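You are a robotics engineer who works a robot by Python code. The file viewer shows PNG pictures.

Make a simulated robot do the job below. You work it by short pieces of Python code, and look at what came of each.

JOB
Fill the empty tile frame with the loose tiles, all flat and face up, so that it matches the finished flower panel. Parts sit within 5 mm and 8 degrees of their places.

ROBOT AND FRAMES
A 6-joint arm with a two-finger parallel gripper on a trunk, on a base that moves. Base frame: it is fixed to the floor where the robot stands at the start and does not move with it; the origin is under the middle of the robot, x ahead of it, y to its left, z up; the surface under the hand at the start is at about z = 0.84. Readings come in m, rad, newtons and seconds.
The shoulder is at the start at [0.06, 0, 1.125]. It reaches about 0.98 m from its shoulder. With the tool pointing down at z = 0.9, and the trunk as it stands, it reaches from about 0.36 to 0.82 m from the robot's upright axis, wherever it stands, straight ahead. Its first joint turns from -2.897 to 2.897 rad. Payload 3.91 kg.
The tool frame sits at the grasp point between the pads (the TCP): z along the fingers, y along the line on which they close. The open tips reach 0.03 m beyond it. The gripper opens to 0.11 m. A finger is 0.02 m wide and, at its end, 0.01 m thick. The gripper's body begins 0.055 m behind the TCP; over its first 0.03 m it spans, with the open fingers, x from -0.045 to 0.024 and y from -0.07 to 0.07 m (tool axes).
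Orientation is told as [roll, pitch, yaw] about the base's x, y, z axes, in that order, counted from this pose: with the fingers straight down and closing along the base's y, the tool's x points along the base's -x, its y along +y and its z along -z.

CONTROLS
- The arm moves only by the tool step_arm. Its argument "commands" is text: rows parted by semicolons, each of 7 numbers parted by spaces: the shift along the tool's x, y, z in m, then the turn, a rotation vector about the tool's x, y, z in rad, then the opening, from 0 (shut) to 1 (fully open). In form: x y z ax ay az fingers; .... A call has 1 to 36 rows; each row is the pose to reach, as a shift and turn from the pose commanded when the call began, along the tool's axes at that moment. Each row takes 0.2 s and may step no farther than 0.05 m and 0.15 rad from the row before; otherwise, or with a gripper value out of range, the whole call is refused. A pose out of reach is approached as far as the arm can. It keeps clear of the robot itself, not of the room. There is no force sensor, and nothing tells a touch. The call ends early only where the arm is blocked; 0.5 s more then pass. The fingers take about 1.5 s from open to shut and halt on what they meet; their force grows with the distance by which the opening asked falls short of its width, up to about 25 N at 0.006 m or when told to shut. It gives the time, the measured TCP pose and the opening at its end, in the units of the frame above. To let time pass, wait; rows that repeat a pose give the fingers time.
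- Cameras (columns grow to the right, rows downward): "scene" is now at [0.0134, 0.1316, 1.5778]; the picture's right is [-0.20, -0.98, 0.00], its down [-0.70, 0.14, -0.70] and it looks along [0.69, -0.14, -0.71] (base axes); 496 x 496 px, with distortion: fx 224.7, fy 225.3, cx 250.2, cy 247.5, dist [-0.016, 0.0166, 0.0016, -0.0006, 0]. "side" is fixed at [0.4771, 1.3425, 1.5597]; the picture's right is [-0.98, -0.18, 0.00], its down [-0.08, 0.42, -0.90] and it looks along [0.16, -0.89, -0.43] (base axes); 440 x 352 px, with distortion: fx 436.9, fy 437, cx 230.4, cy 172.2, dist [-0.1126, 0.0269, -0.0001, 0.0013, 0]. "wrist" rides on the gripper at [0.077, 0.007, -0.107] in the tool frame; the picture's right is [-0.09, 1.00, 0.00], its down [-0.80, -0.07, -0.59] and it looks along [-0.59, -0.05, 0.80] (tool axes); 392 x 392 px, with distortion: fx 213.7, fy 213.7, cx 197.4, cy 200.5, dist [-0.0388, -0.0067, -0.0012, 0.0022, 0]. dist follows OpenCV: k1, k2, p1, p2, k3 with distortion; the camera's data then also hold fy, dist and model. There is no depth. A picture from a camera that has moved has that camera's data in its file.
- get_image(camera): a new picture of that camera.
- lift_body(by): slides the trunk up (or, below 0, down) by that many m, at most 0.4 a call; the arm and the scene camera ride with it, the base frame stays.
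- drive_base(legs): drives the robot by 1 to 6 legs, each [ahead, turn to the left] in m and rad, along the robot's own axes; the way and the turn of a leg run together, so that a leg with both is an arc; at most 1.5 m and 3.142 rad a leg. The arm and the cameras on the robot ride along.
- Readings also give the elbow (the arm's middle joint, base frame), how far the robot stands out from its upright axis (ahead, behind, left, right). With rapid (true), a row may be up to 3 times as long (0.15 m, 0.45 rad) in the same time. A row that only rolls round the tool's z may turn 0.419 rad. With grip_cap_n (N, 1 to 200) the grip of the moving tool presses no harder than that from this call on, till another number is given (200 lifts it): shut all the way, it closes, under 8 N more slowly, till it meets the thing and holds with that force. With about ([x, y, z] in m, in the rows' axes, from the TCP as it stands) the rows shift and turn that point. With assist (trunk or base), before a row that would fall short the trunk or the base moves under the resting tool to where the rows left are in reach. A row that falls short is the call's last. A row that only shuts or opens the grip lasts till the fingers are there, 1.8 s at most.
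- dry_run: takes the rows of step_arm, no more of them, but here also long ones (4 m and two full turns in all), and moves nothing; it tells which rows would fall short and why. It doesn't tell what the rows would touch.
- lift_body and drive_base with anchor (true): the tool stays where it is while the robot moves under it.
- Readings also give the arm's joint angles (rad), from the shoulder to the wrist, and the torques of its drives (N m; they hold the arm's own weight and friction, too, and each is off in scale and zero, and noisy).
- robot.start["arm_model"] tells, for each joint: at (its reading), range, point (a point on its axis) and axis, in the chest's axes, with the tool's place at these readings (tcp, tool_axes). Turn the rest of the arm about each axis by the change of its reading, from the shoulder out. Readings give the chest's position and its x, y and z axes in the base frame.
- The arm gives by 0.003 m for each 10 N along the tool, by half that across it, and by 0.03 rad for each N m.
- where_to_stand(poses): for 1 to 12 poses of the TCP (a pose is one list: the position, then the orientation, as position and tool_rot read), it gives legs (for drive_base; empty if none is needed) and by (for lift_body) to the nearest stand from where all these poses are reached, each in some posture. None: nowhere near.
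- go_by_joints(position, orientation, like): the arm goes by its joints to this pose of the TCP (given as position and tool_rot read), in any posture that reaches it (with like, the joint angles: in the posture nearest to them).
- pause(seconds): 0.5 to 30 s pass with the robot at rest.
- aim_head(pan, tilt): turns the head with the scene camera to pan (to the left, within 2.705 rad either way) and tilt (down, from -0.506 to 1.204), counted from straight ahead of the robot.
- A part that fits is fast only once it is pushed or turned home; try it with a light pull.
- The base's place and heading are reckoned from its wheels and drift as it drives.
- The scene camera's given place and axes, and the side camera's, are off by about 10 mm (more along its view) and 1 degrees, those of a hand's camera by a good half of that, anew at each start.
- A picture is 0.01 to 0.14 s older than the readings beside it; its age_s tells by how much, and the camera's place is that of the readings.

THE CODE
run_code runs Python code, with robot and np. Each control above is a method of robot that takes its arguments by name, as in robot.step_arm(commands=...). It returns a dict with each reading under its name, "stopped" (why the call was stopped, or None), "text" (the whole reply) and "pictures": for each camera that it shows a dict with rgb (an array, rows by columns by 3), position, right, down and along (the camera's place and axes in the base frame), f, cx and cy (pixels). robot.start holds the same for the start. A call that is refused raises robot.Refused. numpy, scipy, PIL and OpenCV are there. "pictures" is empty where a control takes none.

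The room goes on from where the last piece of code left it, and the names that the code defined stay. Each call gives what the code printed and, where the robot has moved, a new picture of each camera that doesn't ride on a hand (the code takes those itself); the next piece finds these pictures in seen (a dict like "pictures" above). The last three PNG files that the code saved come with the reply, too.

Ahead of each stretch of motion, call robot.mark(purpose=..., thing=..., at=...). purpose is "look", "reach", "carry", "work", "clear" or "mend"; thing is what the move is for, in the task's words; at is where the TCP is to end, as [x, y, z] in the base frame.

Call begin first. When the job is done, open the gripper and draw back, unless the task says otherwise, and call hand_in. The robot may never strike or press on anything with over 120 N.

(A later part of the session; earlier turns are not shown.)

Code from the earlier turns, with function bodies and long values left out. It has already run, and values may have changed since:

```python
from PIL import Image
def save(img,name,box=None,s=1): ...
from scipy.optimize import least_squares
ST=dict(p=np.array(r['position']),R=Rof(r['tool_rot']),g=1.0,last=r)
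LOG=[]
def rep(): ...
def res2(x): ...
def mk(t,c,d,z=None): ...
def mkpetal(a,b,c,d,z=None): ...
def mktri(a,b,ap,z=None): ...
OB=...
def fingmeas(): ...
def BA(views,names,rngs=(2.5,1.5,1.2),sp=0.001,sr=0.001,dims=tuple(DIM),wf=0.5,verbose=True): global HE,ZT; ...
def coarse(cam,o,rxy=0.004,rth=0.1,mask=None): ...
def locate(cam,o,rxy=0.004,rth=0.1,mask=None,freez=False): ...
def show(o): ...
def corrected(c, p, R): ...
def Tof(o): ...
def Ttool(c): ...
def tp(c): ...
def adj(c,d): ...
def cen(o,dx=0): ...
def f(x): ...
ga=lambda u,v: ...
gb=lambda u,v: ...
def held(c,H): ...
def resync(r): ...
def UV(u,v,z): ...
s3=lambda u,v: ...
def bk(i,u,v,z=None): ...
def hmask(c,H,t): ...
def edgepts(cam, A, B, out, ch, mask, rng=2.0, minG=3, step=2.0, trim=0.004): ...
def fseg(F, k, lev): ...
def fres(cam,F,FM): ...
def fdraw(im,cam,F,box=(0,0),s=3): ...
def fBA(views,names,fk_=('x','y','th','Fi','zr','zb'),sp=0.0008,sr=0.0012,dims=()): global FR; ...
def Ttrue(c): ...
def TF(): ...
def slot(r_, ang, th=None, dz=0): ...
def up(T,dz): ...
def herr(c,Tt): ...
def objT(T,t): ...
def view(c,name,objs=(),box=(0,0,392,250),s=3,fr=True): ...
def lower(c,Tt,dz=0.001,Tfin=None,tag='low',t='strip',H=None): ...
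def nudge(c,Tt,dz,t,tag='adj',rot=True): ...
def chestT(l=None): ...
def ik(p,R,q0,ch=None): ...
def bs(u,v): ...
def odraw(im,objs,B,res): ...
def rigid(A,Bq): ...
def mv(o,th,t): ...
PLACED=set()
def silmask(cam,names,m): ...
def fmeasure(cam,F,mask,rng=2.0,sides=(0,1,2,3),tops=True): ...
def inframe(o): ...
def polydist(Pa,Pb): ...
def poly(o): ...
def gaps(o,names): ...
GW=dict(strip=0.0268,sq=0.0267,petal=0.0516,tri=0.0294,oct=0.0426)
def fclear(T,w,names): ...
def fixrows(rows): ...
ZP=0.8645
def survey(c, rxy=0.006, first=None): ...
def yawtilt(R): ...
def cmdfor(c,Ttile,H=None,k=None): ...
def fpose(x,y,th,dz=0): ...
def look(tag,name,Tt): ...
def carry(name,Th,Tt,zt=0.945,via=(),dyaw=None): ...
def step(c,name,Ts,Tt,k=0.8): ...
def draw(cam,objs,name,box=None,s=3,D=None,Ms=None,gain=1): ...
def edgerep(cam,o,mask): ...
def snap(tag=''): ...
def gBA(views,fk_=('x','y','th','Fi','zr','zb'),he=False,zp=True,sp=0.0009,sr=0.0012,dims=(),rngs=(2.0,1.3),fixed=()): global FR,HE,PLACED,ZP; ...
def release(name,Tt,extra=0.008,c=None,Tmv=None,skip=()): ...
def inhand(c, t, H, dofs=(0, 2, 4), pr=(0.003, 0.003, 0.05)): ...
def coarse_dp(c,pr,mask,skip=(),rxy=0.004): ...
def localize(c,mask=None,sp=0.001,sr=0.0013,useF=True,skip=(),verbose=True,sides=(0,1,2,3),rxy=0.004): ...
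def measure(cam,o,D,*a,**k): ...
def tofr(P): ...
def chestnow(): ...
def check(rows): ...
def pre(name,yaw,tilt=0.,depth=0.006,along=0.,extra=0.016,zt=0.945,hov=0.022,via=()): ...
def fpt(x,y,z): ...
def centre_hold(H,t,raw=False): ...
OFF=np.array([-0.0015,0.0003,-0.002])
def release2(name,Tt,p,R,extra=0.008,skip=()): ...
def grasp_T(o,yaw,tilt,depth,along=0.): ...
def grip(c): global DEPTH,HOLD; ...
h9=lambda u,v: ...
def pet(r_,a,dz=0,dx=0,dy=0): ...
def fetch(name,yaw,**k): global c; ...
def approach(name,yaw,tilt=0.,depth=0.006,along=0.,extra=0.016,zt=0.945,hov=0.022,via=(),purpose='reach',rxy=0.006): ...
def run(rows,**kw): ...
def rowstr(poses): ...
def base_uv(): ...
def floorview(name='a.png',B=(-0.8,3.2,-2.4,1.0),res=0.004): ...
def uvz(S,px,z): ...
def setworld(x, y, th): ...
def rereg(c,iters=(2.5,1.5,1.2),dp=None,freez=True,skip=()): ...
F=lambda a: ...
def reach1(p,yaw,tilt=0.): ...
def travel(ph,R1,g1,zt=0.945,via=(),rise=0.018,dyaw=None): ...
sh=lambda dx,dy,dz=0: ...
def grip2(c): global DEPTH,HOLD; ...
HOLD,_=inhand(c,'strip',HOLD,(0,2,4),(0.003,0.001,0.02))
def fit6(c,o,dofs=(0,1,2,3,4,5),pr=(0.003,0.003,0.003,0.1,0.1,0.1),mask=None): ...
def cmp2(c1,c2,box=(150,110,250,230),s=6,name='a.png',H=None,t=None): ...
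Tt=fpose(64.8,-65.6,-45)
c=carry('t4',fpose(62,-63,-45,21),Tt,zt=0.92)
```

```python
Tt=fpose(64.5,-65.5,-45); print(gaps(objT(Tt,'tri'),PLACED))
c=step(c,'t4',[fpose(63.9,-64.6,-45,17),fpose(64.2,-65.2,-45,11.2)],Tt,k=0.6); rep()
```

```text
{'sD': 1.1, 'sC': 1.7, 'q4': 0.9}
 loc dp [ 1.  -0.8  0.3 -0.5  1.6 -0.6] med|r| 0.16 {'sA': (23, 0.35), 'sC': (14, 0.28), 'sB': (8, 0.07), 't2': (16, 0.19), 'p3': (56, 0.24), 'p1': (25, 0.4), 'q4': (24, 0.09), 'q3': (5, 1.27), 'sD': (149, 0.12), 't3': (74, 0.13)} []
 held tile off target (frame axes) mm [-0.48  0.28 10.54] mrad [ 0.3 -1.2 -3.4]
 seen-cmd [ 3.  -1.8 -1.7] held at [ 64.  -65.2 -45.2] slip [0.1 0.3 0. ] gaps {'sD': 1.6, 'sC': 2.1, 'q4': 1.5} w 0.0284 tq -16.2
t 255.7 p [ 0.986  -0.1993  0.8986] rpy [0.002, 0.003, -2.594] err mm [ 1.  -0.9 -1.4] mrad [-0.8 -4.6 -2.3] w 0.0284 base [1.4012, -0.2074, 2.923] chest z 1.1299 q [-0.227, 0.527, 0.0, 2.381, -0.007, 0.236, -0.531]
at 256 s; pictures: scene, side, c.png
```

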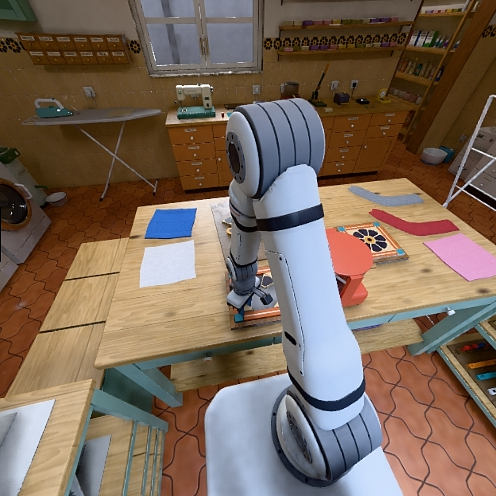

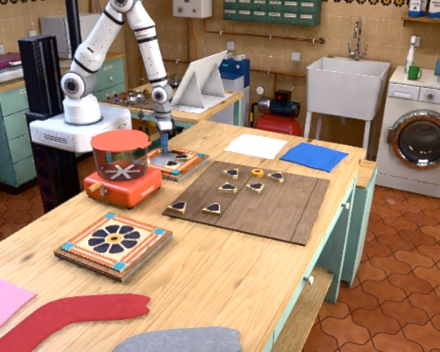

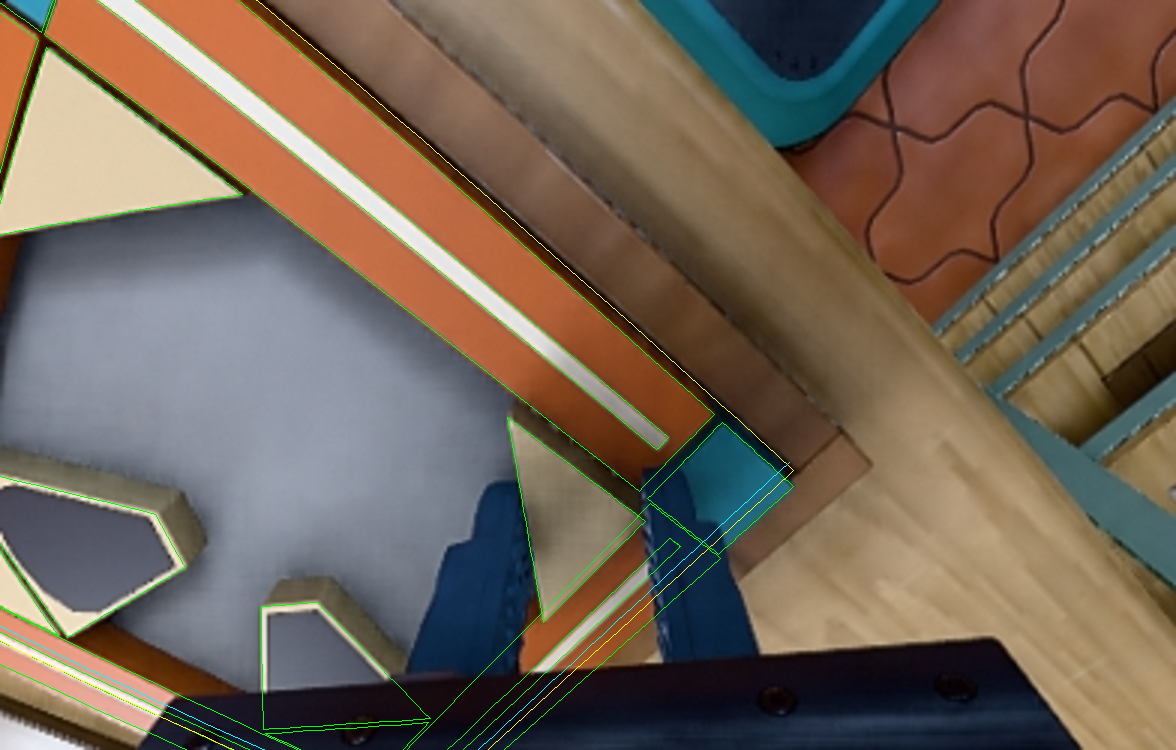

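```python
c=release2('t4',Tt,sh(0.4,-0.4,0.3),ST['R'])
o=OB['t4']; assert np.hypot(*(np.array(inframe(o)[:2])-[64.4,-65]))<2.5 and o['rms']<0.3
Image.open('c.png').save('d.png')
fetch('p7',OB['p7']['th']-np.pi/2,depth=0.0103,zt=0.92); assert 9<DEPTH<13 and abs(HOLD[1,3])<0.002
```

```text
loc dp [ 0.9 -1.4 -0.1  1.2  1.2 -0.1] med|r| 0.15 {'sA': (23, 0.4), 'sC': (28, 0.18), 'sB': (8, 0.05), 't2': (16, 0.12), 'p3': (56, 0.22), 'p1': (22, 0.41), 'q4': (20, 0.09), 'q3': (5, 1.29), 'sD': (160, 0.14), 't3': (74, 0.12)} []
 released t4 tri (0.9877,-0.2003,0.8641) -58.5deg n=104 rms=0.11 in frame [ 64.6 -65.3 -44.6] target [ 64.5 -65.5 -45. ] gaps {'sD': 1.0, 'sC': 1.7, 'q4': 1.0} free z 0.8637 tq -15.75
 finger room [(39.0, 'p4'), (76.1, 'oc')]
tool [ 0.6739 -0.0663  0.9025] rpy [ 2.2000e-03  2.0000e-03 -2.5864e+00] vs cmd mm [ 2.7 -0.9 -1.2] mrad [-0.8 -2.9 -4.1] w 0.0675
 survey dp [ 0.2 -0.2 -0.9  0.1  0.1  1.2] dz 0.02 {'p7': (139, 0.1), 'p4': (169, 0.08)}
 found petal (0.6725,-0.0667,0.8584) -57.8deg n=139 rms=0.10 moved [-0.7  0.7  0.1]
tool [ 0.6735 -0.0666  0.8822] rpy [ 1.2000e-03  4.5000e-03 -2.5773e+00] vs cmd mm [ 3.4 -1.5 -1.6] mrad [ 1.  -5.9  1.1] w 0.0508
 survey dp [-0.2 -0.3 -1.6 -0.5  0.   0.2] dz -0.29 {'p7': (101, 0.11), 'p4': (131, 0.11)}
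 gripped petal (0.6727,-0.0666,0.8584) -57.4deg n=101 rms=0.11 free z 0.8585 in hand mm [-0.4 -0.6 22.2] yaw off 0.2 depth 11.5
at 261 s; pictures: scene, side, d.png, a.png, b.png
```

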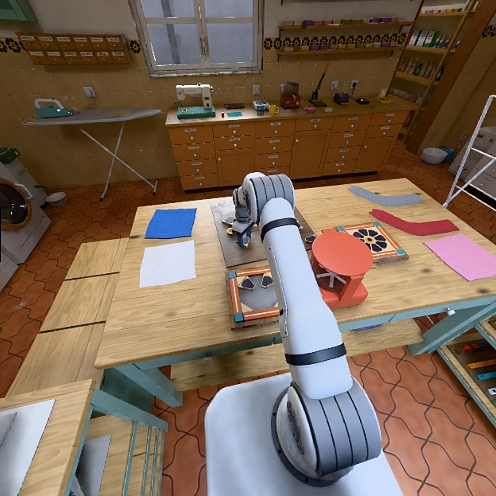

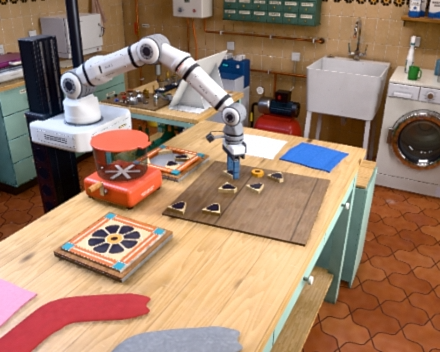

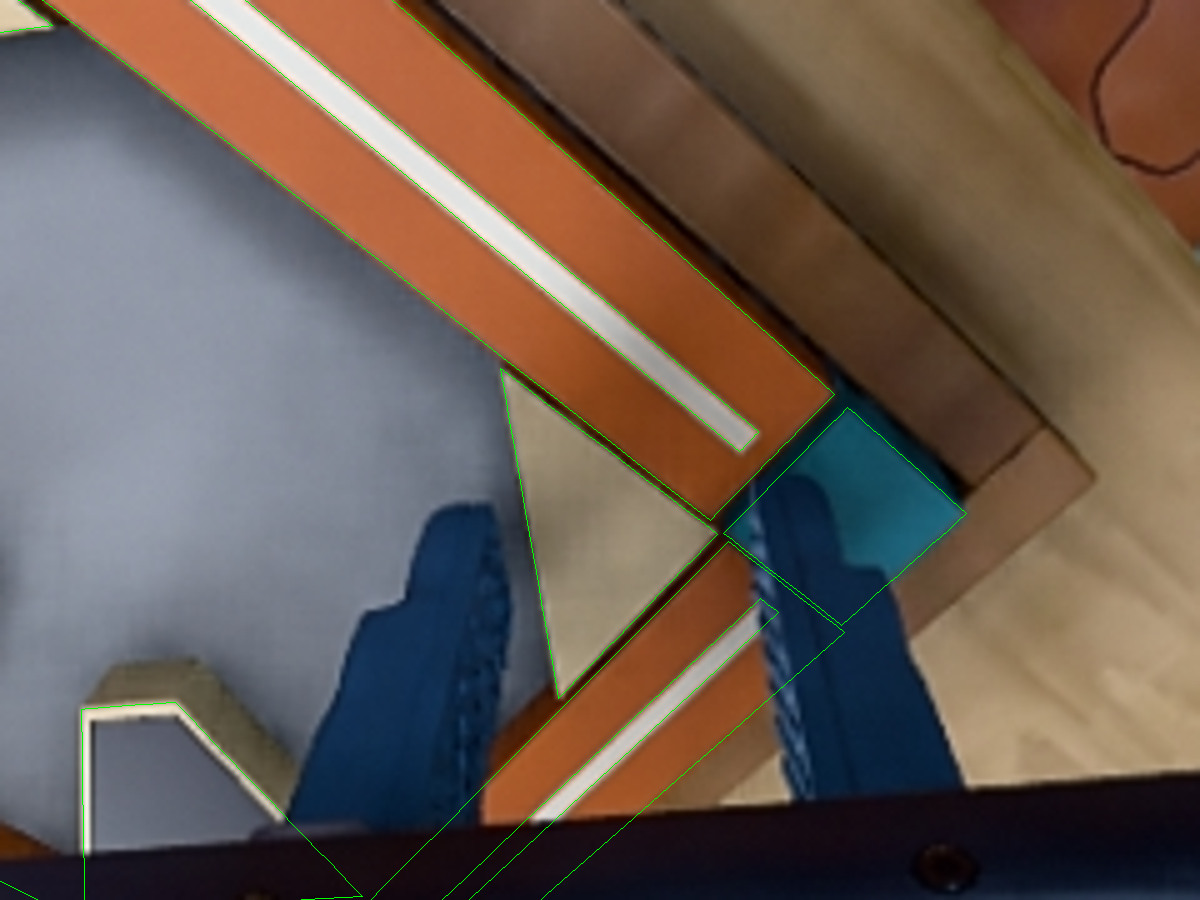

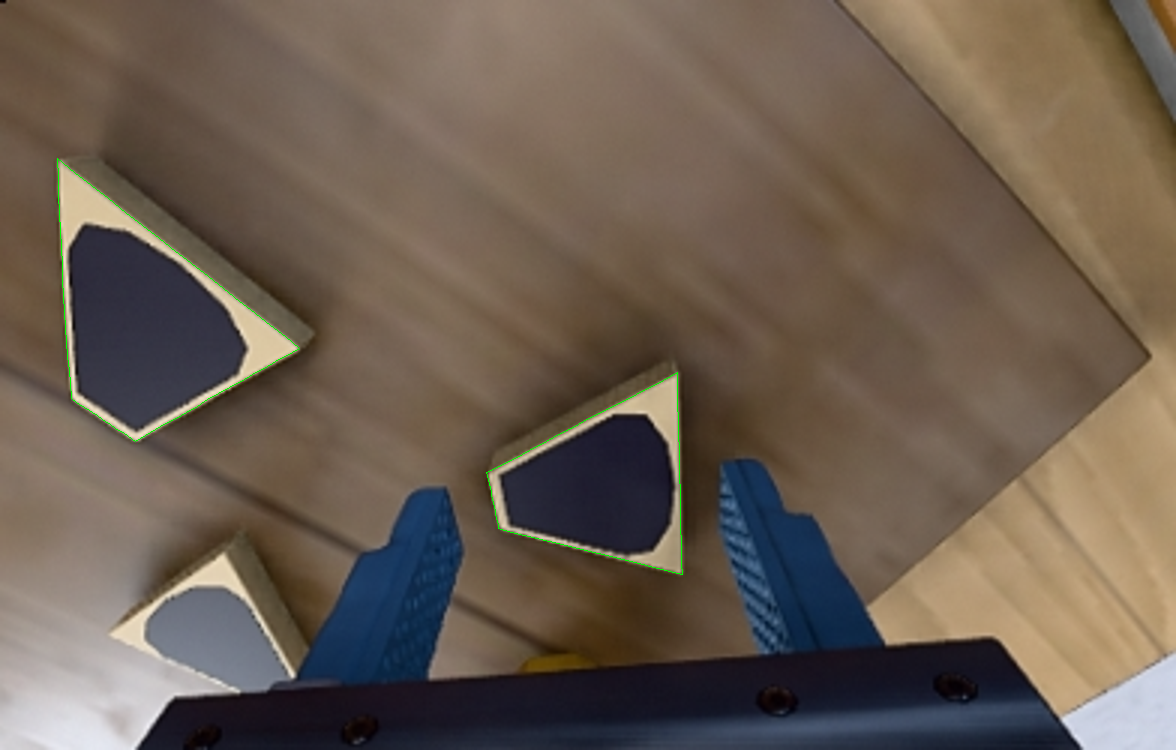

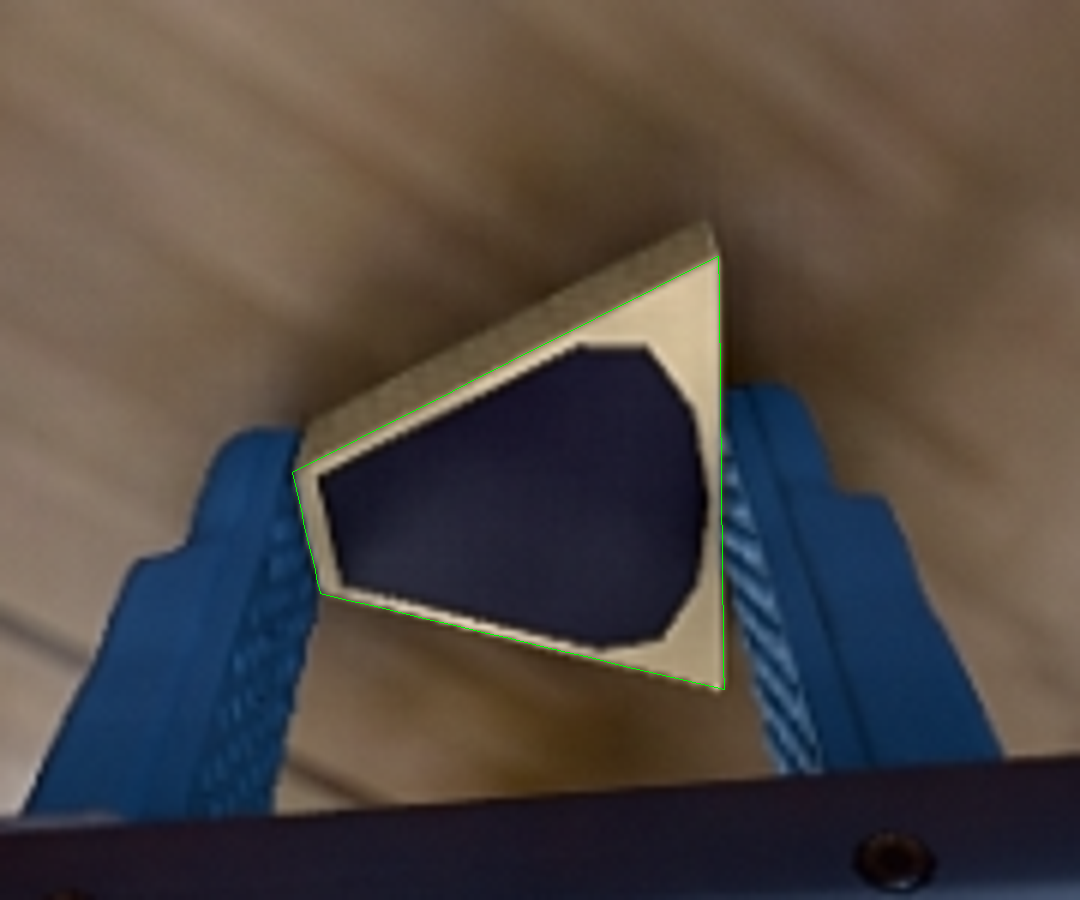

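```python
from scipy.optimize import minimize
SLOT={'p7':-45,'p8':45,'p4':0,'p6':180,'p5':90,'p2':-90,'oc':None}
def sep(A,B):
    # signed separation of two convex polygons along their edge normals
    best=-9
    for P,Q in((A,B),(B,A)):
        e=np.roll(P,-1,0)-P; n=np.c_[e[:,1],-e[:,0]]/np.linalg.norm(e,axis=1)[:,None]
        if ((P.mean(0)-P[0])@n[0])>0: n=-n
        best=max(best,((Q@n.T).min(0)-(P*n).sum(1)).max())
    return best
def layout(verbose=True):
    todo=[n for n in SLOT if n not in PLACED]
    nom=np.array([[0,0,0] if SLOT[n] is None else [49.3*np.cos(np.radians(SLOT[n])),49.3*np.sin(np.radians(SLOT[n])),SLOT[n]] for n in todo],float)
    mk=lambda n,v: poly(objT(fpose(*v),OB[n]['t']))
    fixed={n:poly(OB[n]) for n in PLACED}; P0=[mk(n,v) for n,v in zip(todo,nom)]
    pf=[(i,n) for i in range(len(todo)) for n in fixed if sep(P0[i],fixed[n])<0.005]; pp=[(i,j) for i in range(len(todo)) for j in range(i) if sep(P0[i],P0[j])<0.005]
    def G(x):
        P=[mk(n,v) for n,v in zip(todo,nom+x.reshape(-1,3))]
        return np.array([sep(P[i],fixed[n]) for i,n in pf]+[sep(P[i],P[j]) for i,j in pp])*1000
    s=least_squares(lambda x:np.r_[np.exp(-G(x)/1.0),x*np.tile([.03,.03,.15],len(todo))],np.zeros(nom.size),diff_step=None)
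    V=nom+s.x.reshape(-1,3); g=G(s.x)
    if verbose:
        for i,n in enumerate(todo): print(' ',n,V[i].round(1),{m:round(float(g[k]),1) for k,(ii,m) in enumerate(pf) if ii==i},{todo[j if ii==i else ii]:round(float(g[len(pf)+k]),1) for k,(ii,j) in enumerate(pp) if i in(ii,j)})
    return dict(zip(todo,V))
LAY=layout()
```

```text
p7 [ 34.7 -34.9 -44.9] {'sD': 2.2, 't4': 1.9, 'sC': 3.3} {'p4': 1.9, 'p2': 1.8, 'oc': 2.3}
  p8 [34.6 34.9 44.6] {'sD': 2.7, 'sB': 2.9, 't3': 1.9} {'p4': 1.9, 'p5': 2.0, 'oc': 2.3}
  p4 [48.9 -0.  -0.3] {'sD': 1.7, 't4': 3.6, 't3': 3.6} {'p7': 1.9, 'p8': 1.9, 'oc': 2.2}
  p6 [-49.4  -0.4 179.8] {'p3': 2.3, 'sA': 1.8, 't2': 4.5, 'p1': 2.6, 't1': 4.0} {'oc': 1.9}
  p5 [-0.5 49.5 89.9] {'sB': 2.0, 'p3': 2.1, 't3': 3.6, 't2': 3.5} {'p8': 2.0, 'oc': 2.5}
  p2 [ -0.1 -49.8 -90.2] {'t4': 3.3, 'sC': 1.8, 'p1': 1.8, 't1': 3.5} {'p7': 1.8, 'oc': 2.7}
  oc [-0.4 -0.1 -0.1] {'p3': 3.0, 'p1': 3.0} {'p7': 2.3, 'p8': 2.3, 'p4': 2.2, 'p6': 1.9, 'p5': 2.5, 'p2': 2.7}
at 261 s; pictures: none, as the robot has not moved
```

```python
OFF[:]=[0.0027,-0.0016,-0.0013]
Tt=fpose(35.0,-35.2,-44.9)
c=carry('p7',fpose(32.5,-33.5,-44.9,21),Tt,zt=0.92); rep()
cmp2(LOG[-2],LOG[-1],box=(140,110,250,230),s=5,H=HOLD,t='petal',name='b.png')
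```

```text
loc dp [ 2.2 -0.6 -1.5  1.2  2.5 -1.4] med|r| 0.19 {'sA': (53, 0.32), 'q1': (18, 0.09), 'sC': (25, 0.2), 'sB': (112, 0.26), 't2': (58, 0.2), 'p3': (80, 0.42), 'p1': (6, 0.37), 'q4': (46, 0.12), 'sD': (143, 0.1), 't3': (90, 0.16), 't4': (21, 0.07)} []
 held tile off target (frame axes) mm [-0.56  1.73 20.88] mrad [-4.1  1.2  2.1]
 seen-cmd [ 4.6 -2.  -1.4] held at [ 34.4 -33.5 -44.8] slip [-0.   0.1 -0. ] gaps {'sD': 2.4, 't4': 3.2, 'sC': 4.7} w 0.0508 tq -16.59
t 263.6 p [ 0.9653 -0.1613  0.9073] rpy [0.003, 0.002, -2.599] err mm [ 3.3 -0.9 -1.2] mrad [-2.3  1.2  3.2] w 0.0508 base [1.4012, -0.2074, 2.923] chest z 1.1299 q [-0.124, 0.529, 0.0, 2.311, 0.01, 0.307, -0.648]
at 264 s; pictures: scene, side, c.png, b.png
```

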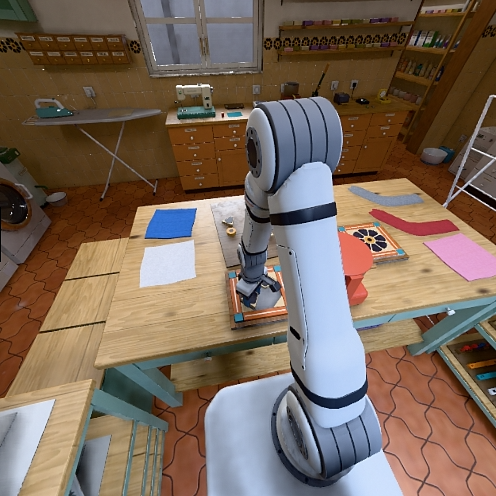

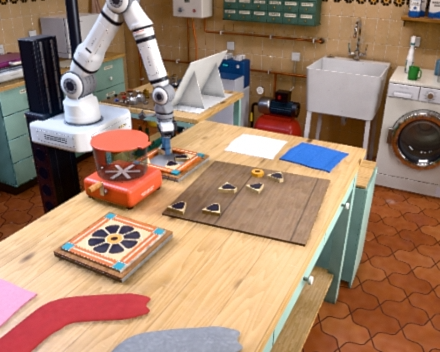

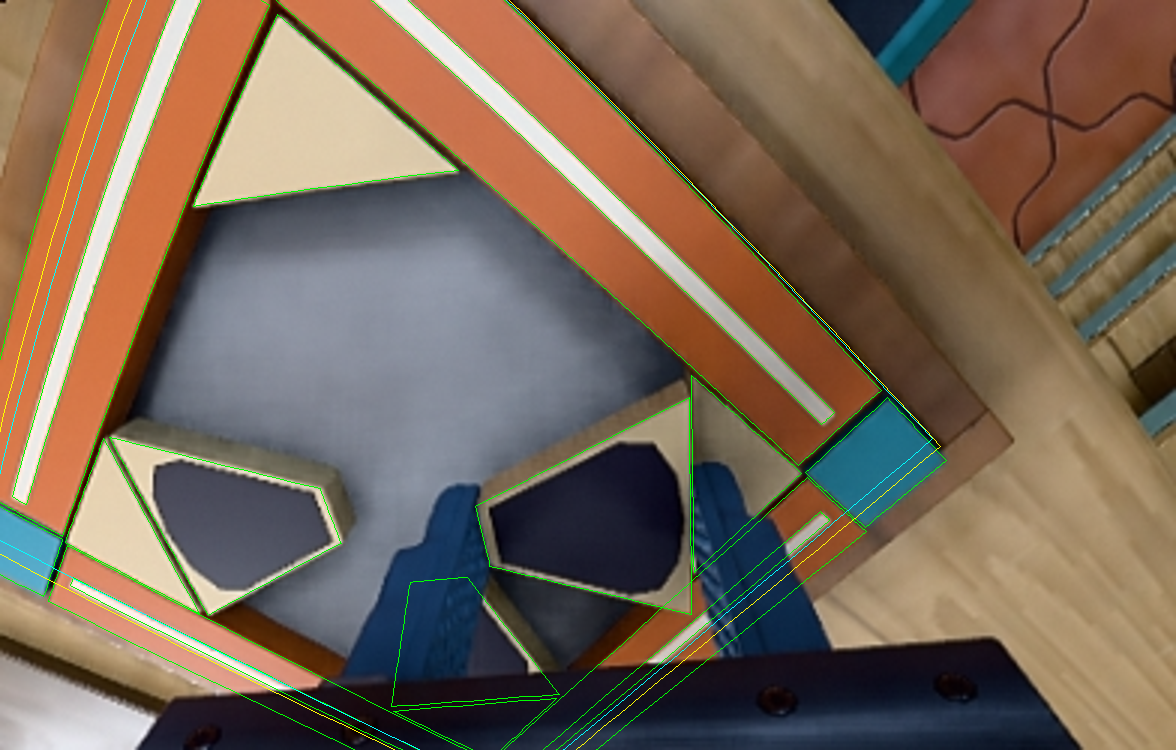

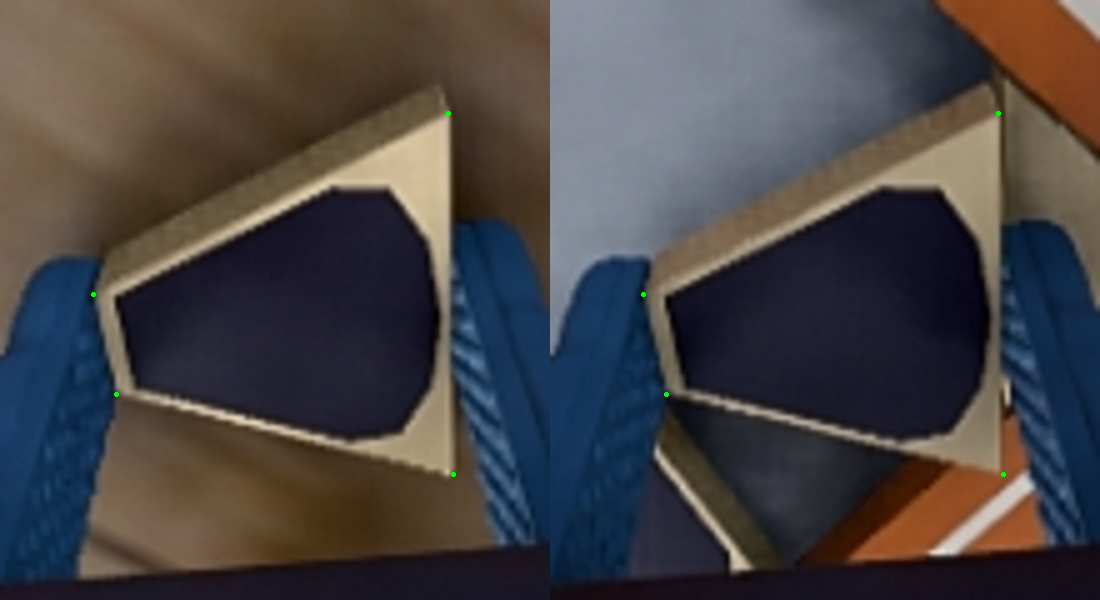

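```python
c=step(c,'p7',[fpose(34.7,-34.9,-44.9,17),fpose(35.0,-35.2,-44.9,12.4)],Tt,k=0.6); rep()
```

```text
loc dp [ 0.7  0.  -1.2  0.8  3.4 -1.1] med|r| 0.2 {'sA': (49, 0.37), 'q1': (11, 0.18), 'sC': (21, 0.18), 'sB': (92, 0.33), 't2': (60, 0.22), 'p3': (82, 0.4), 'q4': (48, 0.09), 'sD': (147, 0.15), 't3': (93, 0.17), 't4': (18, 0.25)} []
 held tile off target (frame axes) mm [ 0.63 -0.87 13.6 ] mrad [ 0.8 -0.8 -2.5]
 seen-cmd [ 4.2 -2.8 -0.2] held at [ 35.6 -36.1 -45. ] slip [0. 0. 0.] gaps {'sD': 1.2, 't4': 0.4, 'sC': 2.1} w 0.0508 tq -17.47
t 264.4 p [ 0.9659 -0.164   0.9024] rpy [0.003, 0.008, -2.603] err mm [ 3.  -1.6  2.4] mrad [-1.5 -2.6  0.4] w 0.0508 base [1.4012, -0.2074, 2.923] chest z 1.1299 q [-0.134, 0.546, 0.0, 2.313, -0.007, 0.29, -0.616]
at 264 s; pictures: scene, side, c.png
```

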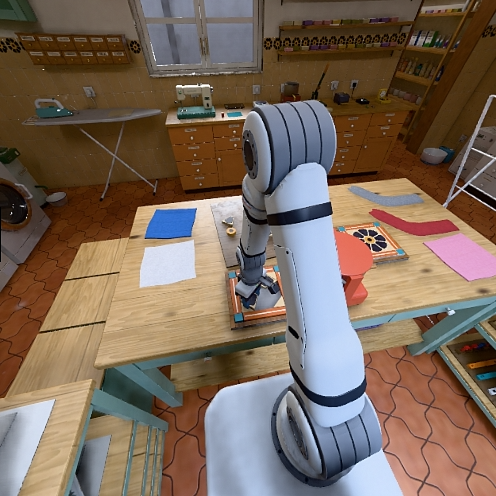

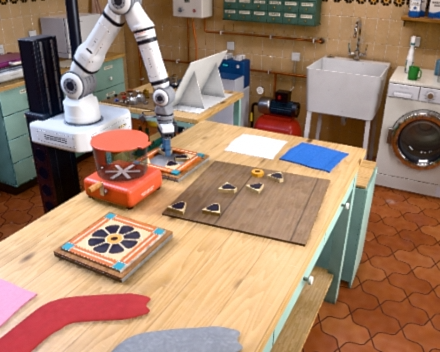

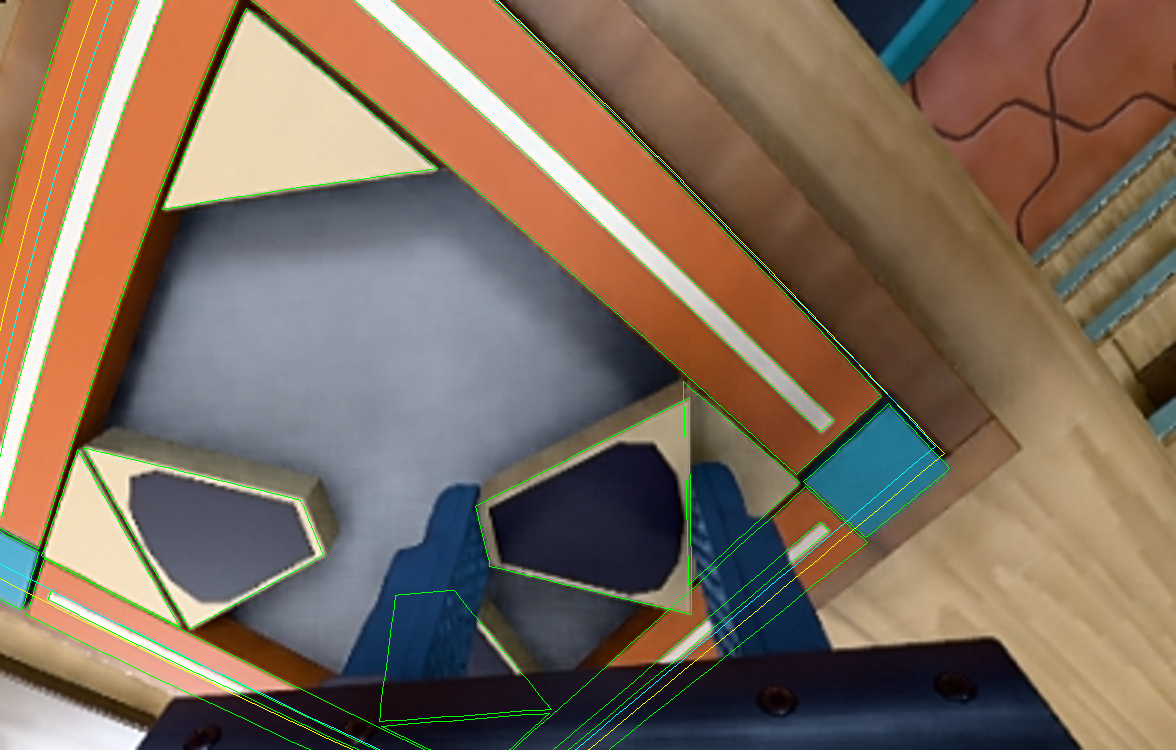

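```python
c=step(c,'p7',[fpose(34.9,-35.1,-44.9,13.4),fpose(34.9,-35.1,-44.9,12.2)],Tt,k=0.85); rep()
o=objT(Ttrue(c)@HOLD,'petal'); g=gaps(o,PLACED); dz=(o['z']-ZP)*1000
if min(g.values())>0.9 and dz<13.2 and np.hypot(*(np.array(inframe(o)[:2])-[34.9,-35.1]))<0.9: c=release2('p7',Tt,None,ST['R'])
```

```text
loc dp [ 1.3  0.1 -1.5 -0.2  1.2 -0.5] med|r| 0.2 {'sA': (47, 0.33), 'q1': (12, 0.19), 'sC': (21, 0.19), 'sB': (95, 0.28), 't2': (60, 0.22), 'p3': (83, 0.37), 'q4': (48, 0.1), 'sD': (149, 0.14), 't3': (94, 0.17), 't4': (20, 0.37)} []
 held tile off target (frame axes) mm [-0.42  0.37 11.94] mrad [ 0.9 -0.6 -3.3]
 seen-cmd [ 3.8 -2.3 -0.6] held at [ 34.6 -34.8 -45.1] slip [ 0.1 -0.   0. ] gaps {'sD': 2.3, 't4': 2.0, 'sC': 3.4} w 0.0508 tq -17.0
t 264.9 p [ 0.9647 -0.1632  0.8985] rpy [0.003, 0.008, -2.605] err mm [ 2.  -1.7 -0.3] mrad [-0.6 -3.6 -3.9] w 0.0508 base [1.4012, -0.2074, 2.923] chest z 1.1299 q [-0.131, 0.552, 0.0, 2.309, -0.005, 0.288, -0.62]
 loc dp [ 1.2  0.1 -1.5 -0.7  1.7 -0.6] med|r| 0.21 {'sA': (47, 0.39), 'q1': (11, 0.2), 'sC': (19, 0.21), 'sB': (94, 0.28), 't2': (60, 0.23), 'p3': (83, 0.37), 'p1': (6, 0.31), 'q4': (48, 0.11), 'sD': (149, 0.13), 't3': (94, 0.18), 't4': (47, 0.4)} []
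 released p7 petal (0.9653,-0.1636,0.8641) -59.1deg n=143 rms=0.19 in frame [ 34.  -35.1 -45.2] target [ 35.  -35.2 -44.9] gaps {'sD': 2.8, 't4': 2.2, 'sC': 3.1} free z 0.8648 tq -16.8
at 266 s; pictures: scene, side, c.png
```

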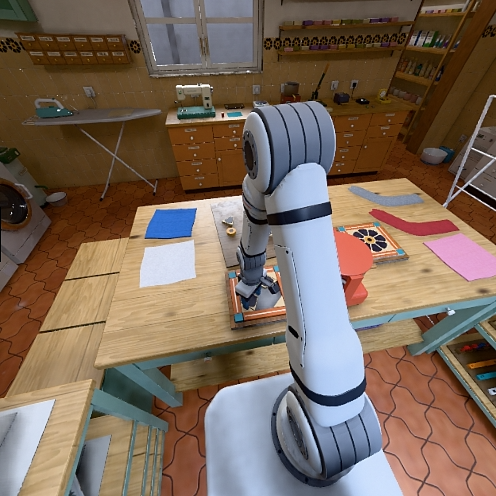

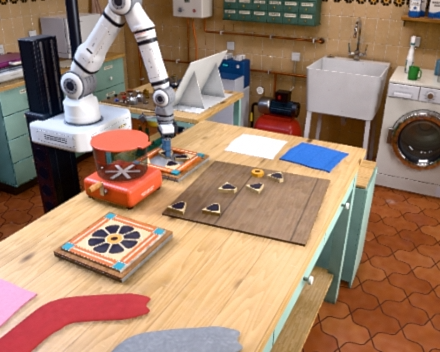

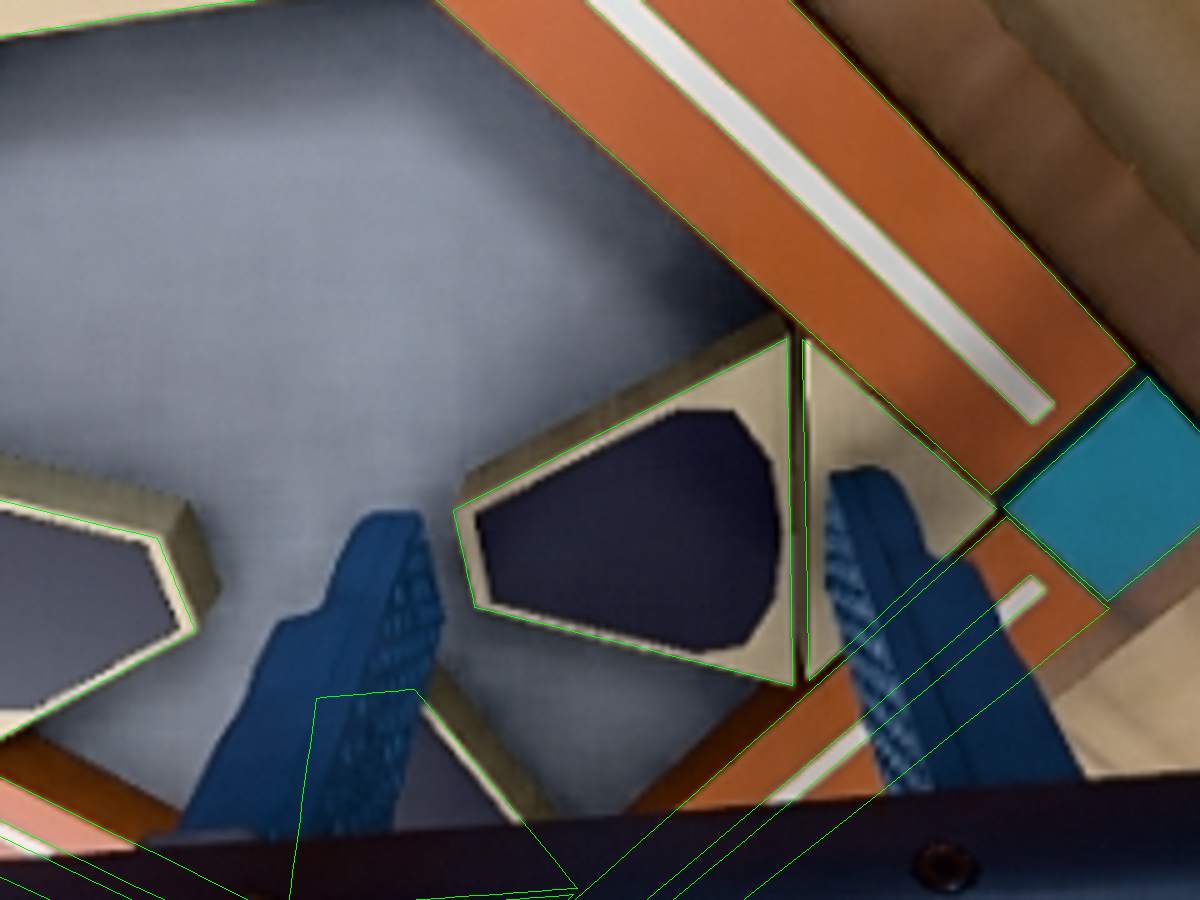

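```python
c=approach('p8',OB['p8']['th']+np.pi/2,depth=0.0103,zt=0.925,via=[fpt(-190,90,0.925),fpt(-238,215,0.925)],rxy=0.012,hov=0.026); rep()
print(np.round(inframe(OB['p8']),1))
```

```text
finger room [(78.9, 'p6'), (56.3, 'p6')]
tool [0.7815 0.2193 0.9064] rpy [4.6000e-03 1.0000e-03 2.8238e+00] vs cmd mm [ 4.4 -0.8 -1.4] mrad [-4.7  0.5 -0.5] w 0.0679
 survey dp [-1.   0.4 -0.5 -0.2  0.   0.1] dz 0.22 {'p8': (144, 0.13)}
 found petal (0.7878,0.2093,0.8584) 75.1deg n=144 rms=0.13 moved [ 8.  -9.2  3.3]
t 268.8 p [0.7795 0.2201 0.9078] rpy [0.005, 0.001, 2.824] err mm [2.4 0.  0.1] mrad [-5.1  0.6 -0.3] w 0.0679 base [1.4012, -0.2074, 2.923] chest z 1.1299 q [0.421, 1.079, 0.0, 1.075, 0.005, 0.99, -0.325]
[-228.2  283.9   89. ]
at 269 s; pictures: scene, side, a.png
```

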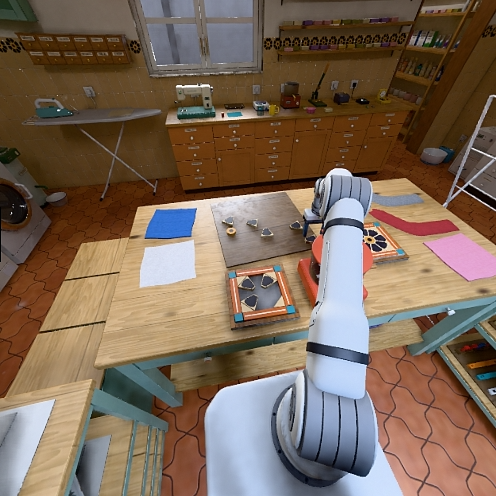

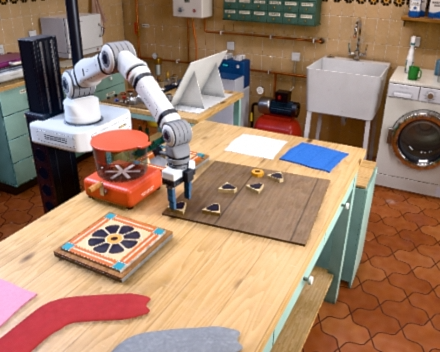

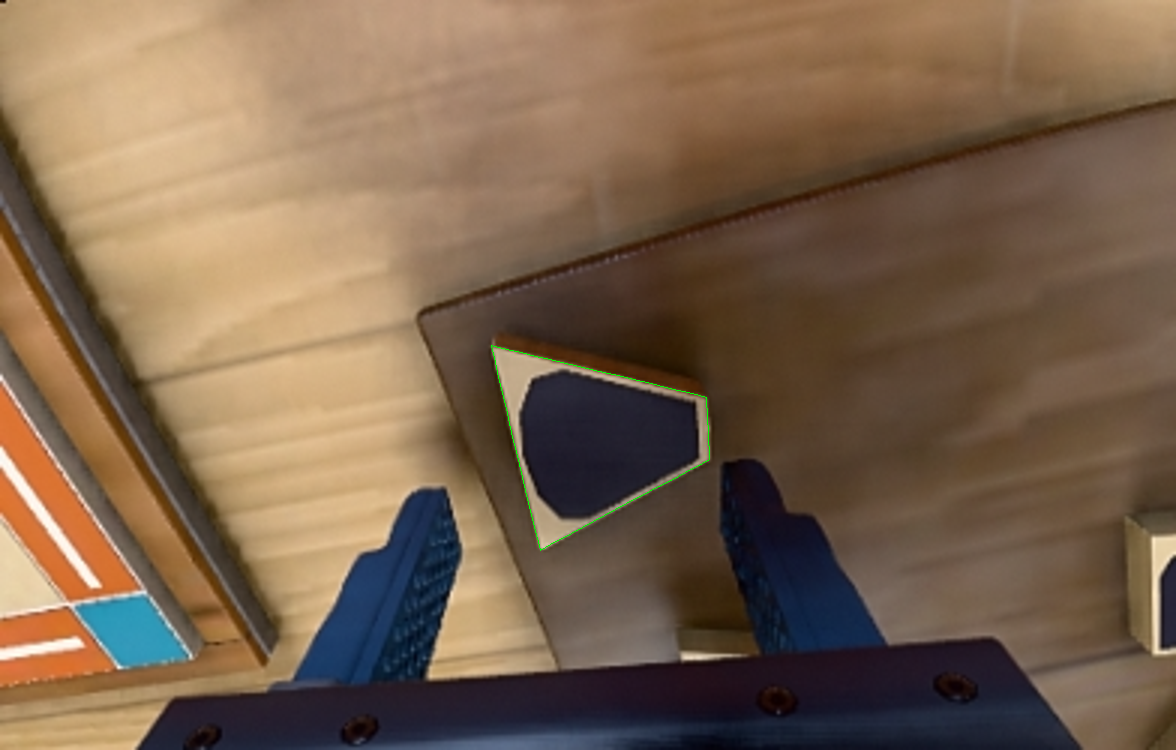

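```python
Sd=seen['side']; save(Sd['rgb'],'a.png',(80,100,220,230),7)
Sc=seen['scene']; save(Sc['rgb'],'b.png',(280,190,380,290),8)
```

```text
at 269 s; pictures: a.png, b.png
```

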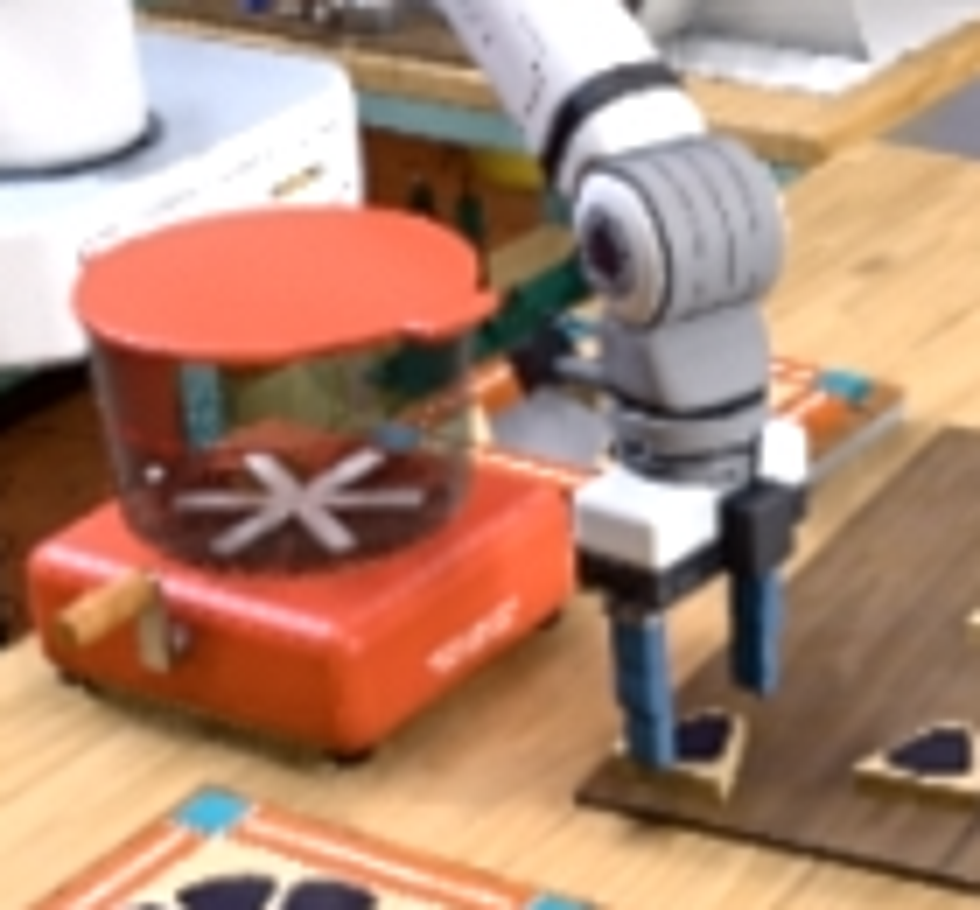

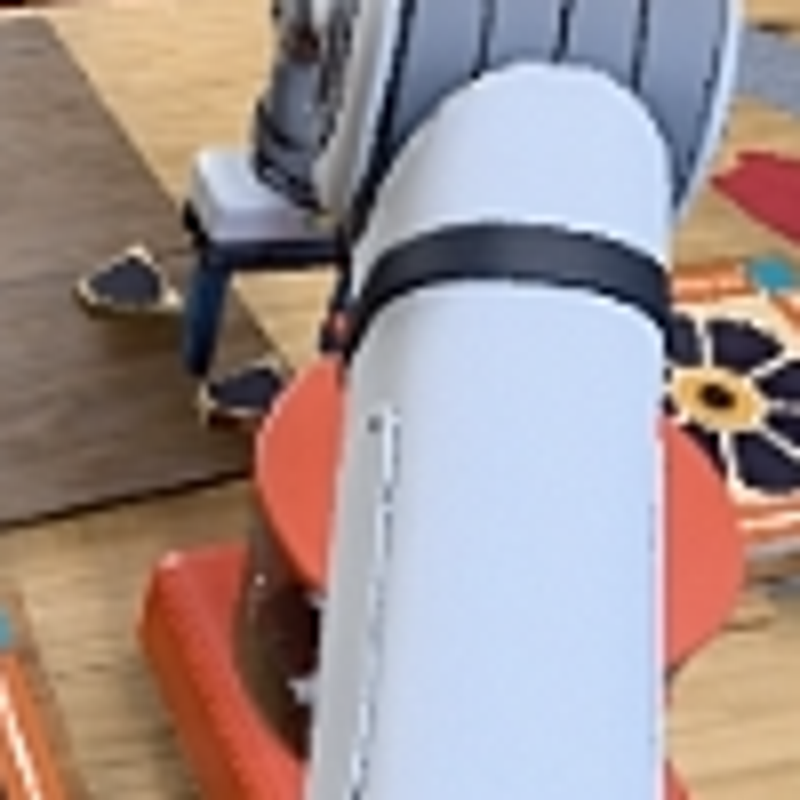

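```python
c=grip(c); rep(); assert abs(ST['w']-GW['petal'])<0.002 and 9<DEPTH<13 and abs(HOLD[1,3])<0.002
LAY=layout()
Tt=fpose(34.9,35.1,44.6)
c=carry('p8',fpose(32,33,44.6,21),Tt,zt=0.92,via=[fpt(-238,200,0.92),fpt(-175,80,0.92)]); rep()
cmp2(LOG[-2],LOG[-1],box=(140,110,250,230),s=5,H=HOLD,t='petal',name='b.png')
```

```text
tool [0.7864 0.2088 0.882 ] rpy [-4.5000e-03  1.9000e-03  2.8772e+00] vs cmd mm [ 1.7 -1.5 -1.3] mrad [ 1.4 -2.7 -4.4] w 0.051
 survey dp [-0.   0.7 -1.1 -0.1  0.5 -0.1] dz 0.12 {'p8': (105, 0.1)}
 gripped petal (0.7873,0.2099,0.8584) 75.0deg n=105 rms=0.10 free z 0.8584 in hand mm [ 0.7 -0.5 22.5] yaw off 0.1 depth 11.2
t 270.7 p [0.7864 0.2101 0.8824] rpy [-0.004, 0.001, 2.877] err mm [ 1.7 -0.2 -0.9] mrad [ 1.2 -1.7 -4.6] w 0.051 base [1.4012, -0.2074, 2.923] chest z 1.1299 q [0.41, 1.087, 0.0, 1.134, -0.007, 0.922, -0.361]
  p8 [34.6 34.9 44.7] {'sD': 2.6, 'sB': 3.0, 't3': 2.0} {'p4': 2.0, 'p5': 2.0, 'oc': 2.3}
  p4 [48.9 -0.2 -0.3] {'sD': 1.8, 't4': 3.3, 'p7': 2.0, 't3': 3.9} {'p8': 2.0, 'oc': 2.2}
  p6 [-49.4  -0.3 179.8] {'p3': 2.3, 'sA': 1.8, 't2': 4.4, 'p1': 2.6, 't1': 4.0} {'oc': 1.9}
  p5 [-0.4 49.5 89.9] {'sB': 2.0, 'p3': 2.2, 't3': 3.6, 't2': 3.5} {'p8': 2.0, 'oc': 2.4}
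  p2 [ -0.4 -50.  -90.2] {'t4': 3.7, 'sC': 1.7, 'p7': 1.6, 'p1': 1.6, 't1': 3.3} {'oc': 2.9}
  oc [-0.5  0.  -0.2] {'p3': 2.9, 'p7': 2.1, 'p1': 3.0} {'p8': 2.3, 'p4': 2.2, 'p6': 1.9, 'p5': 2.4, 'p2': 2.9}
 loc dp [-0.8  0.5 -0.2 -1.6 -0.6  1.2] med|r| 0.24 {'sA': (54, 0.35), 'sC': (75, 0.26), 'sB': (22, 0.62), 't1': (66, 0.09), 'p3': (4, 0.91), 'p1': (89, 0.28), 'q3': (43, 0.34), 'sD': (132, 0.23), 't3': (22, 0.06), 't4': (71, 0.28), 'p7': (114, 0.26)} []
 held tile off target (frame axes) mm [-2.28 -1.85 21.51] mrad [-0.4 -3.   4.3]
 seen-cmd [ 3.3 -1.5 -0.8] held at [32.6 33.3 44.8] slip [ 0.1 -0.2  0.2] gaps {'sD': 4.6, 'sB': 4.6, 't3': 4.4} w 0.051 tq -16.62
t 273.5 p [ 0.9793 -0.0968  0.9091] rpy [-0.005, 0.003, 2.11] err mm [ 3.1 -1.7  0.3] mrad [-1.  -1.4  6.7] w 0.051 base [1.4012, -0.2074, 2.923] chest z 1.1299 q [0.052, 0.522, 0.0, 2.318, -0.007, 0.307, 0.77]
at 274 s; pictures: scene, side, c.png, b.png
```

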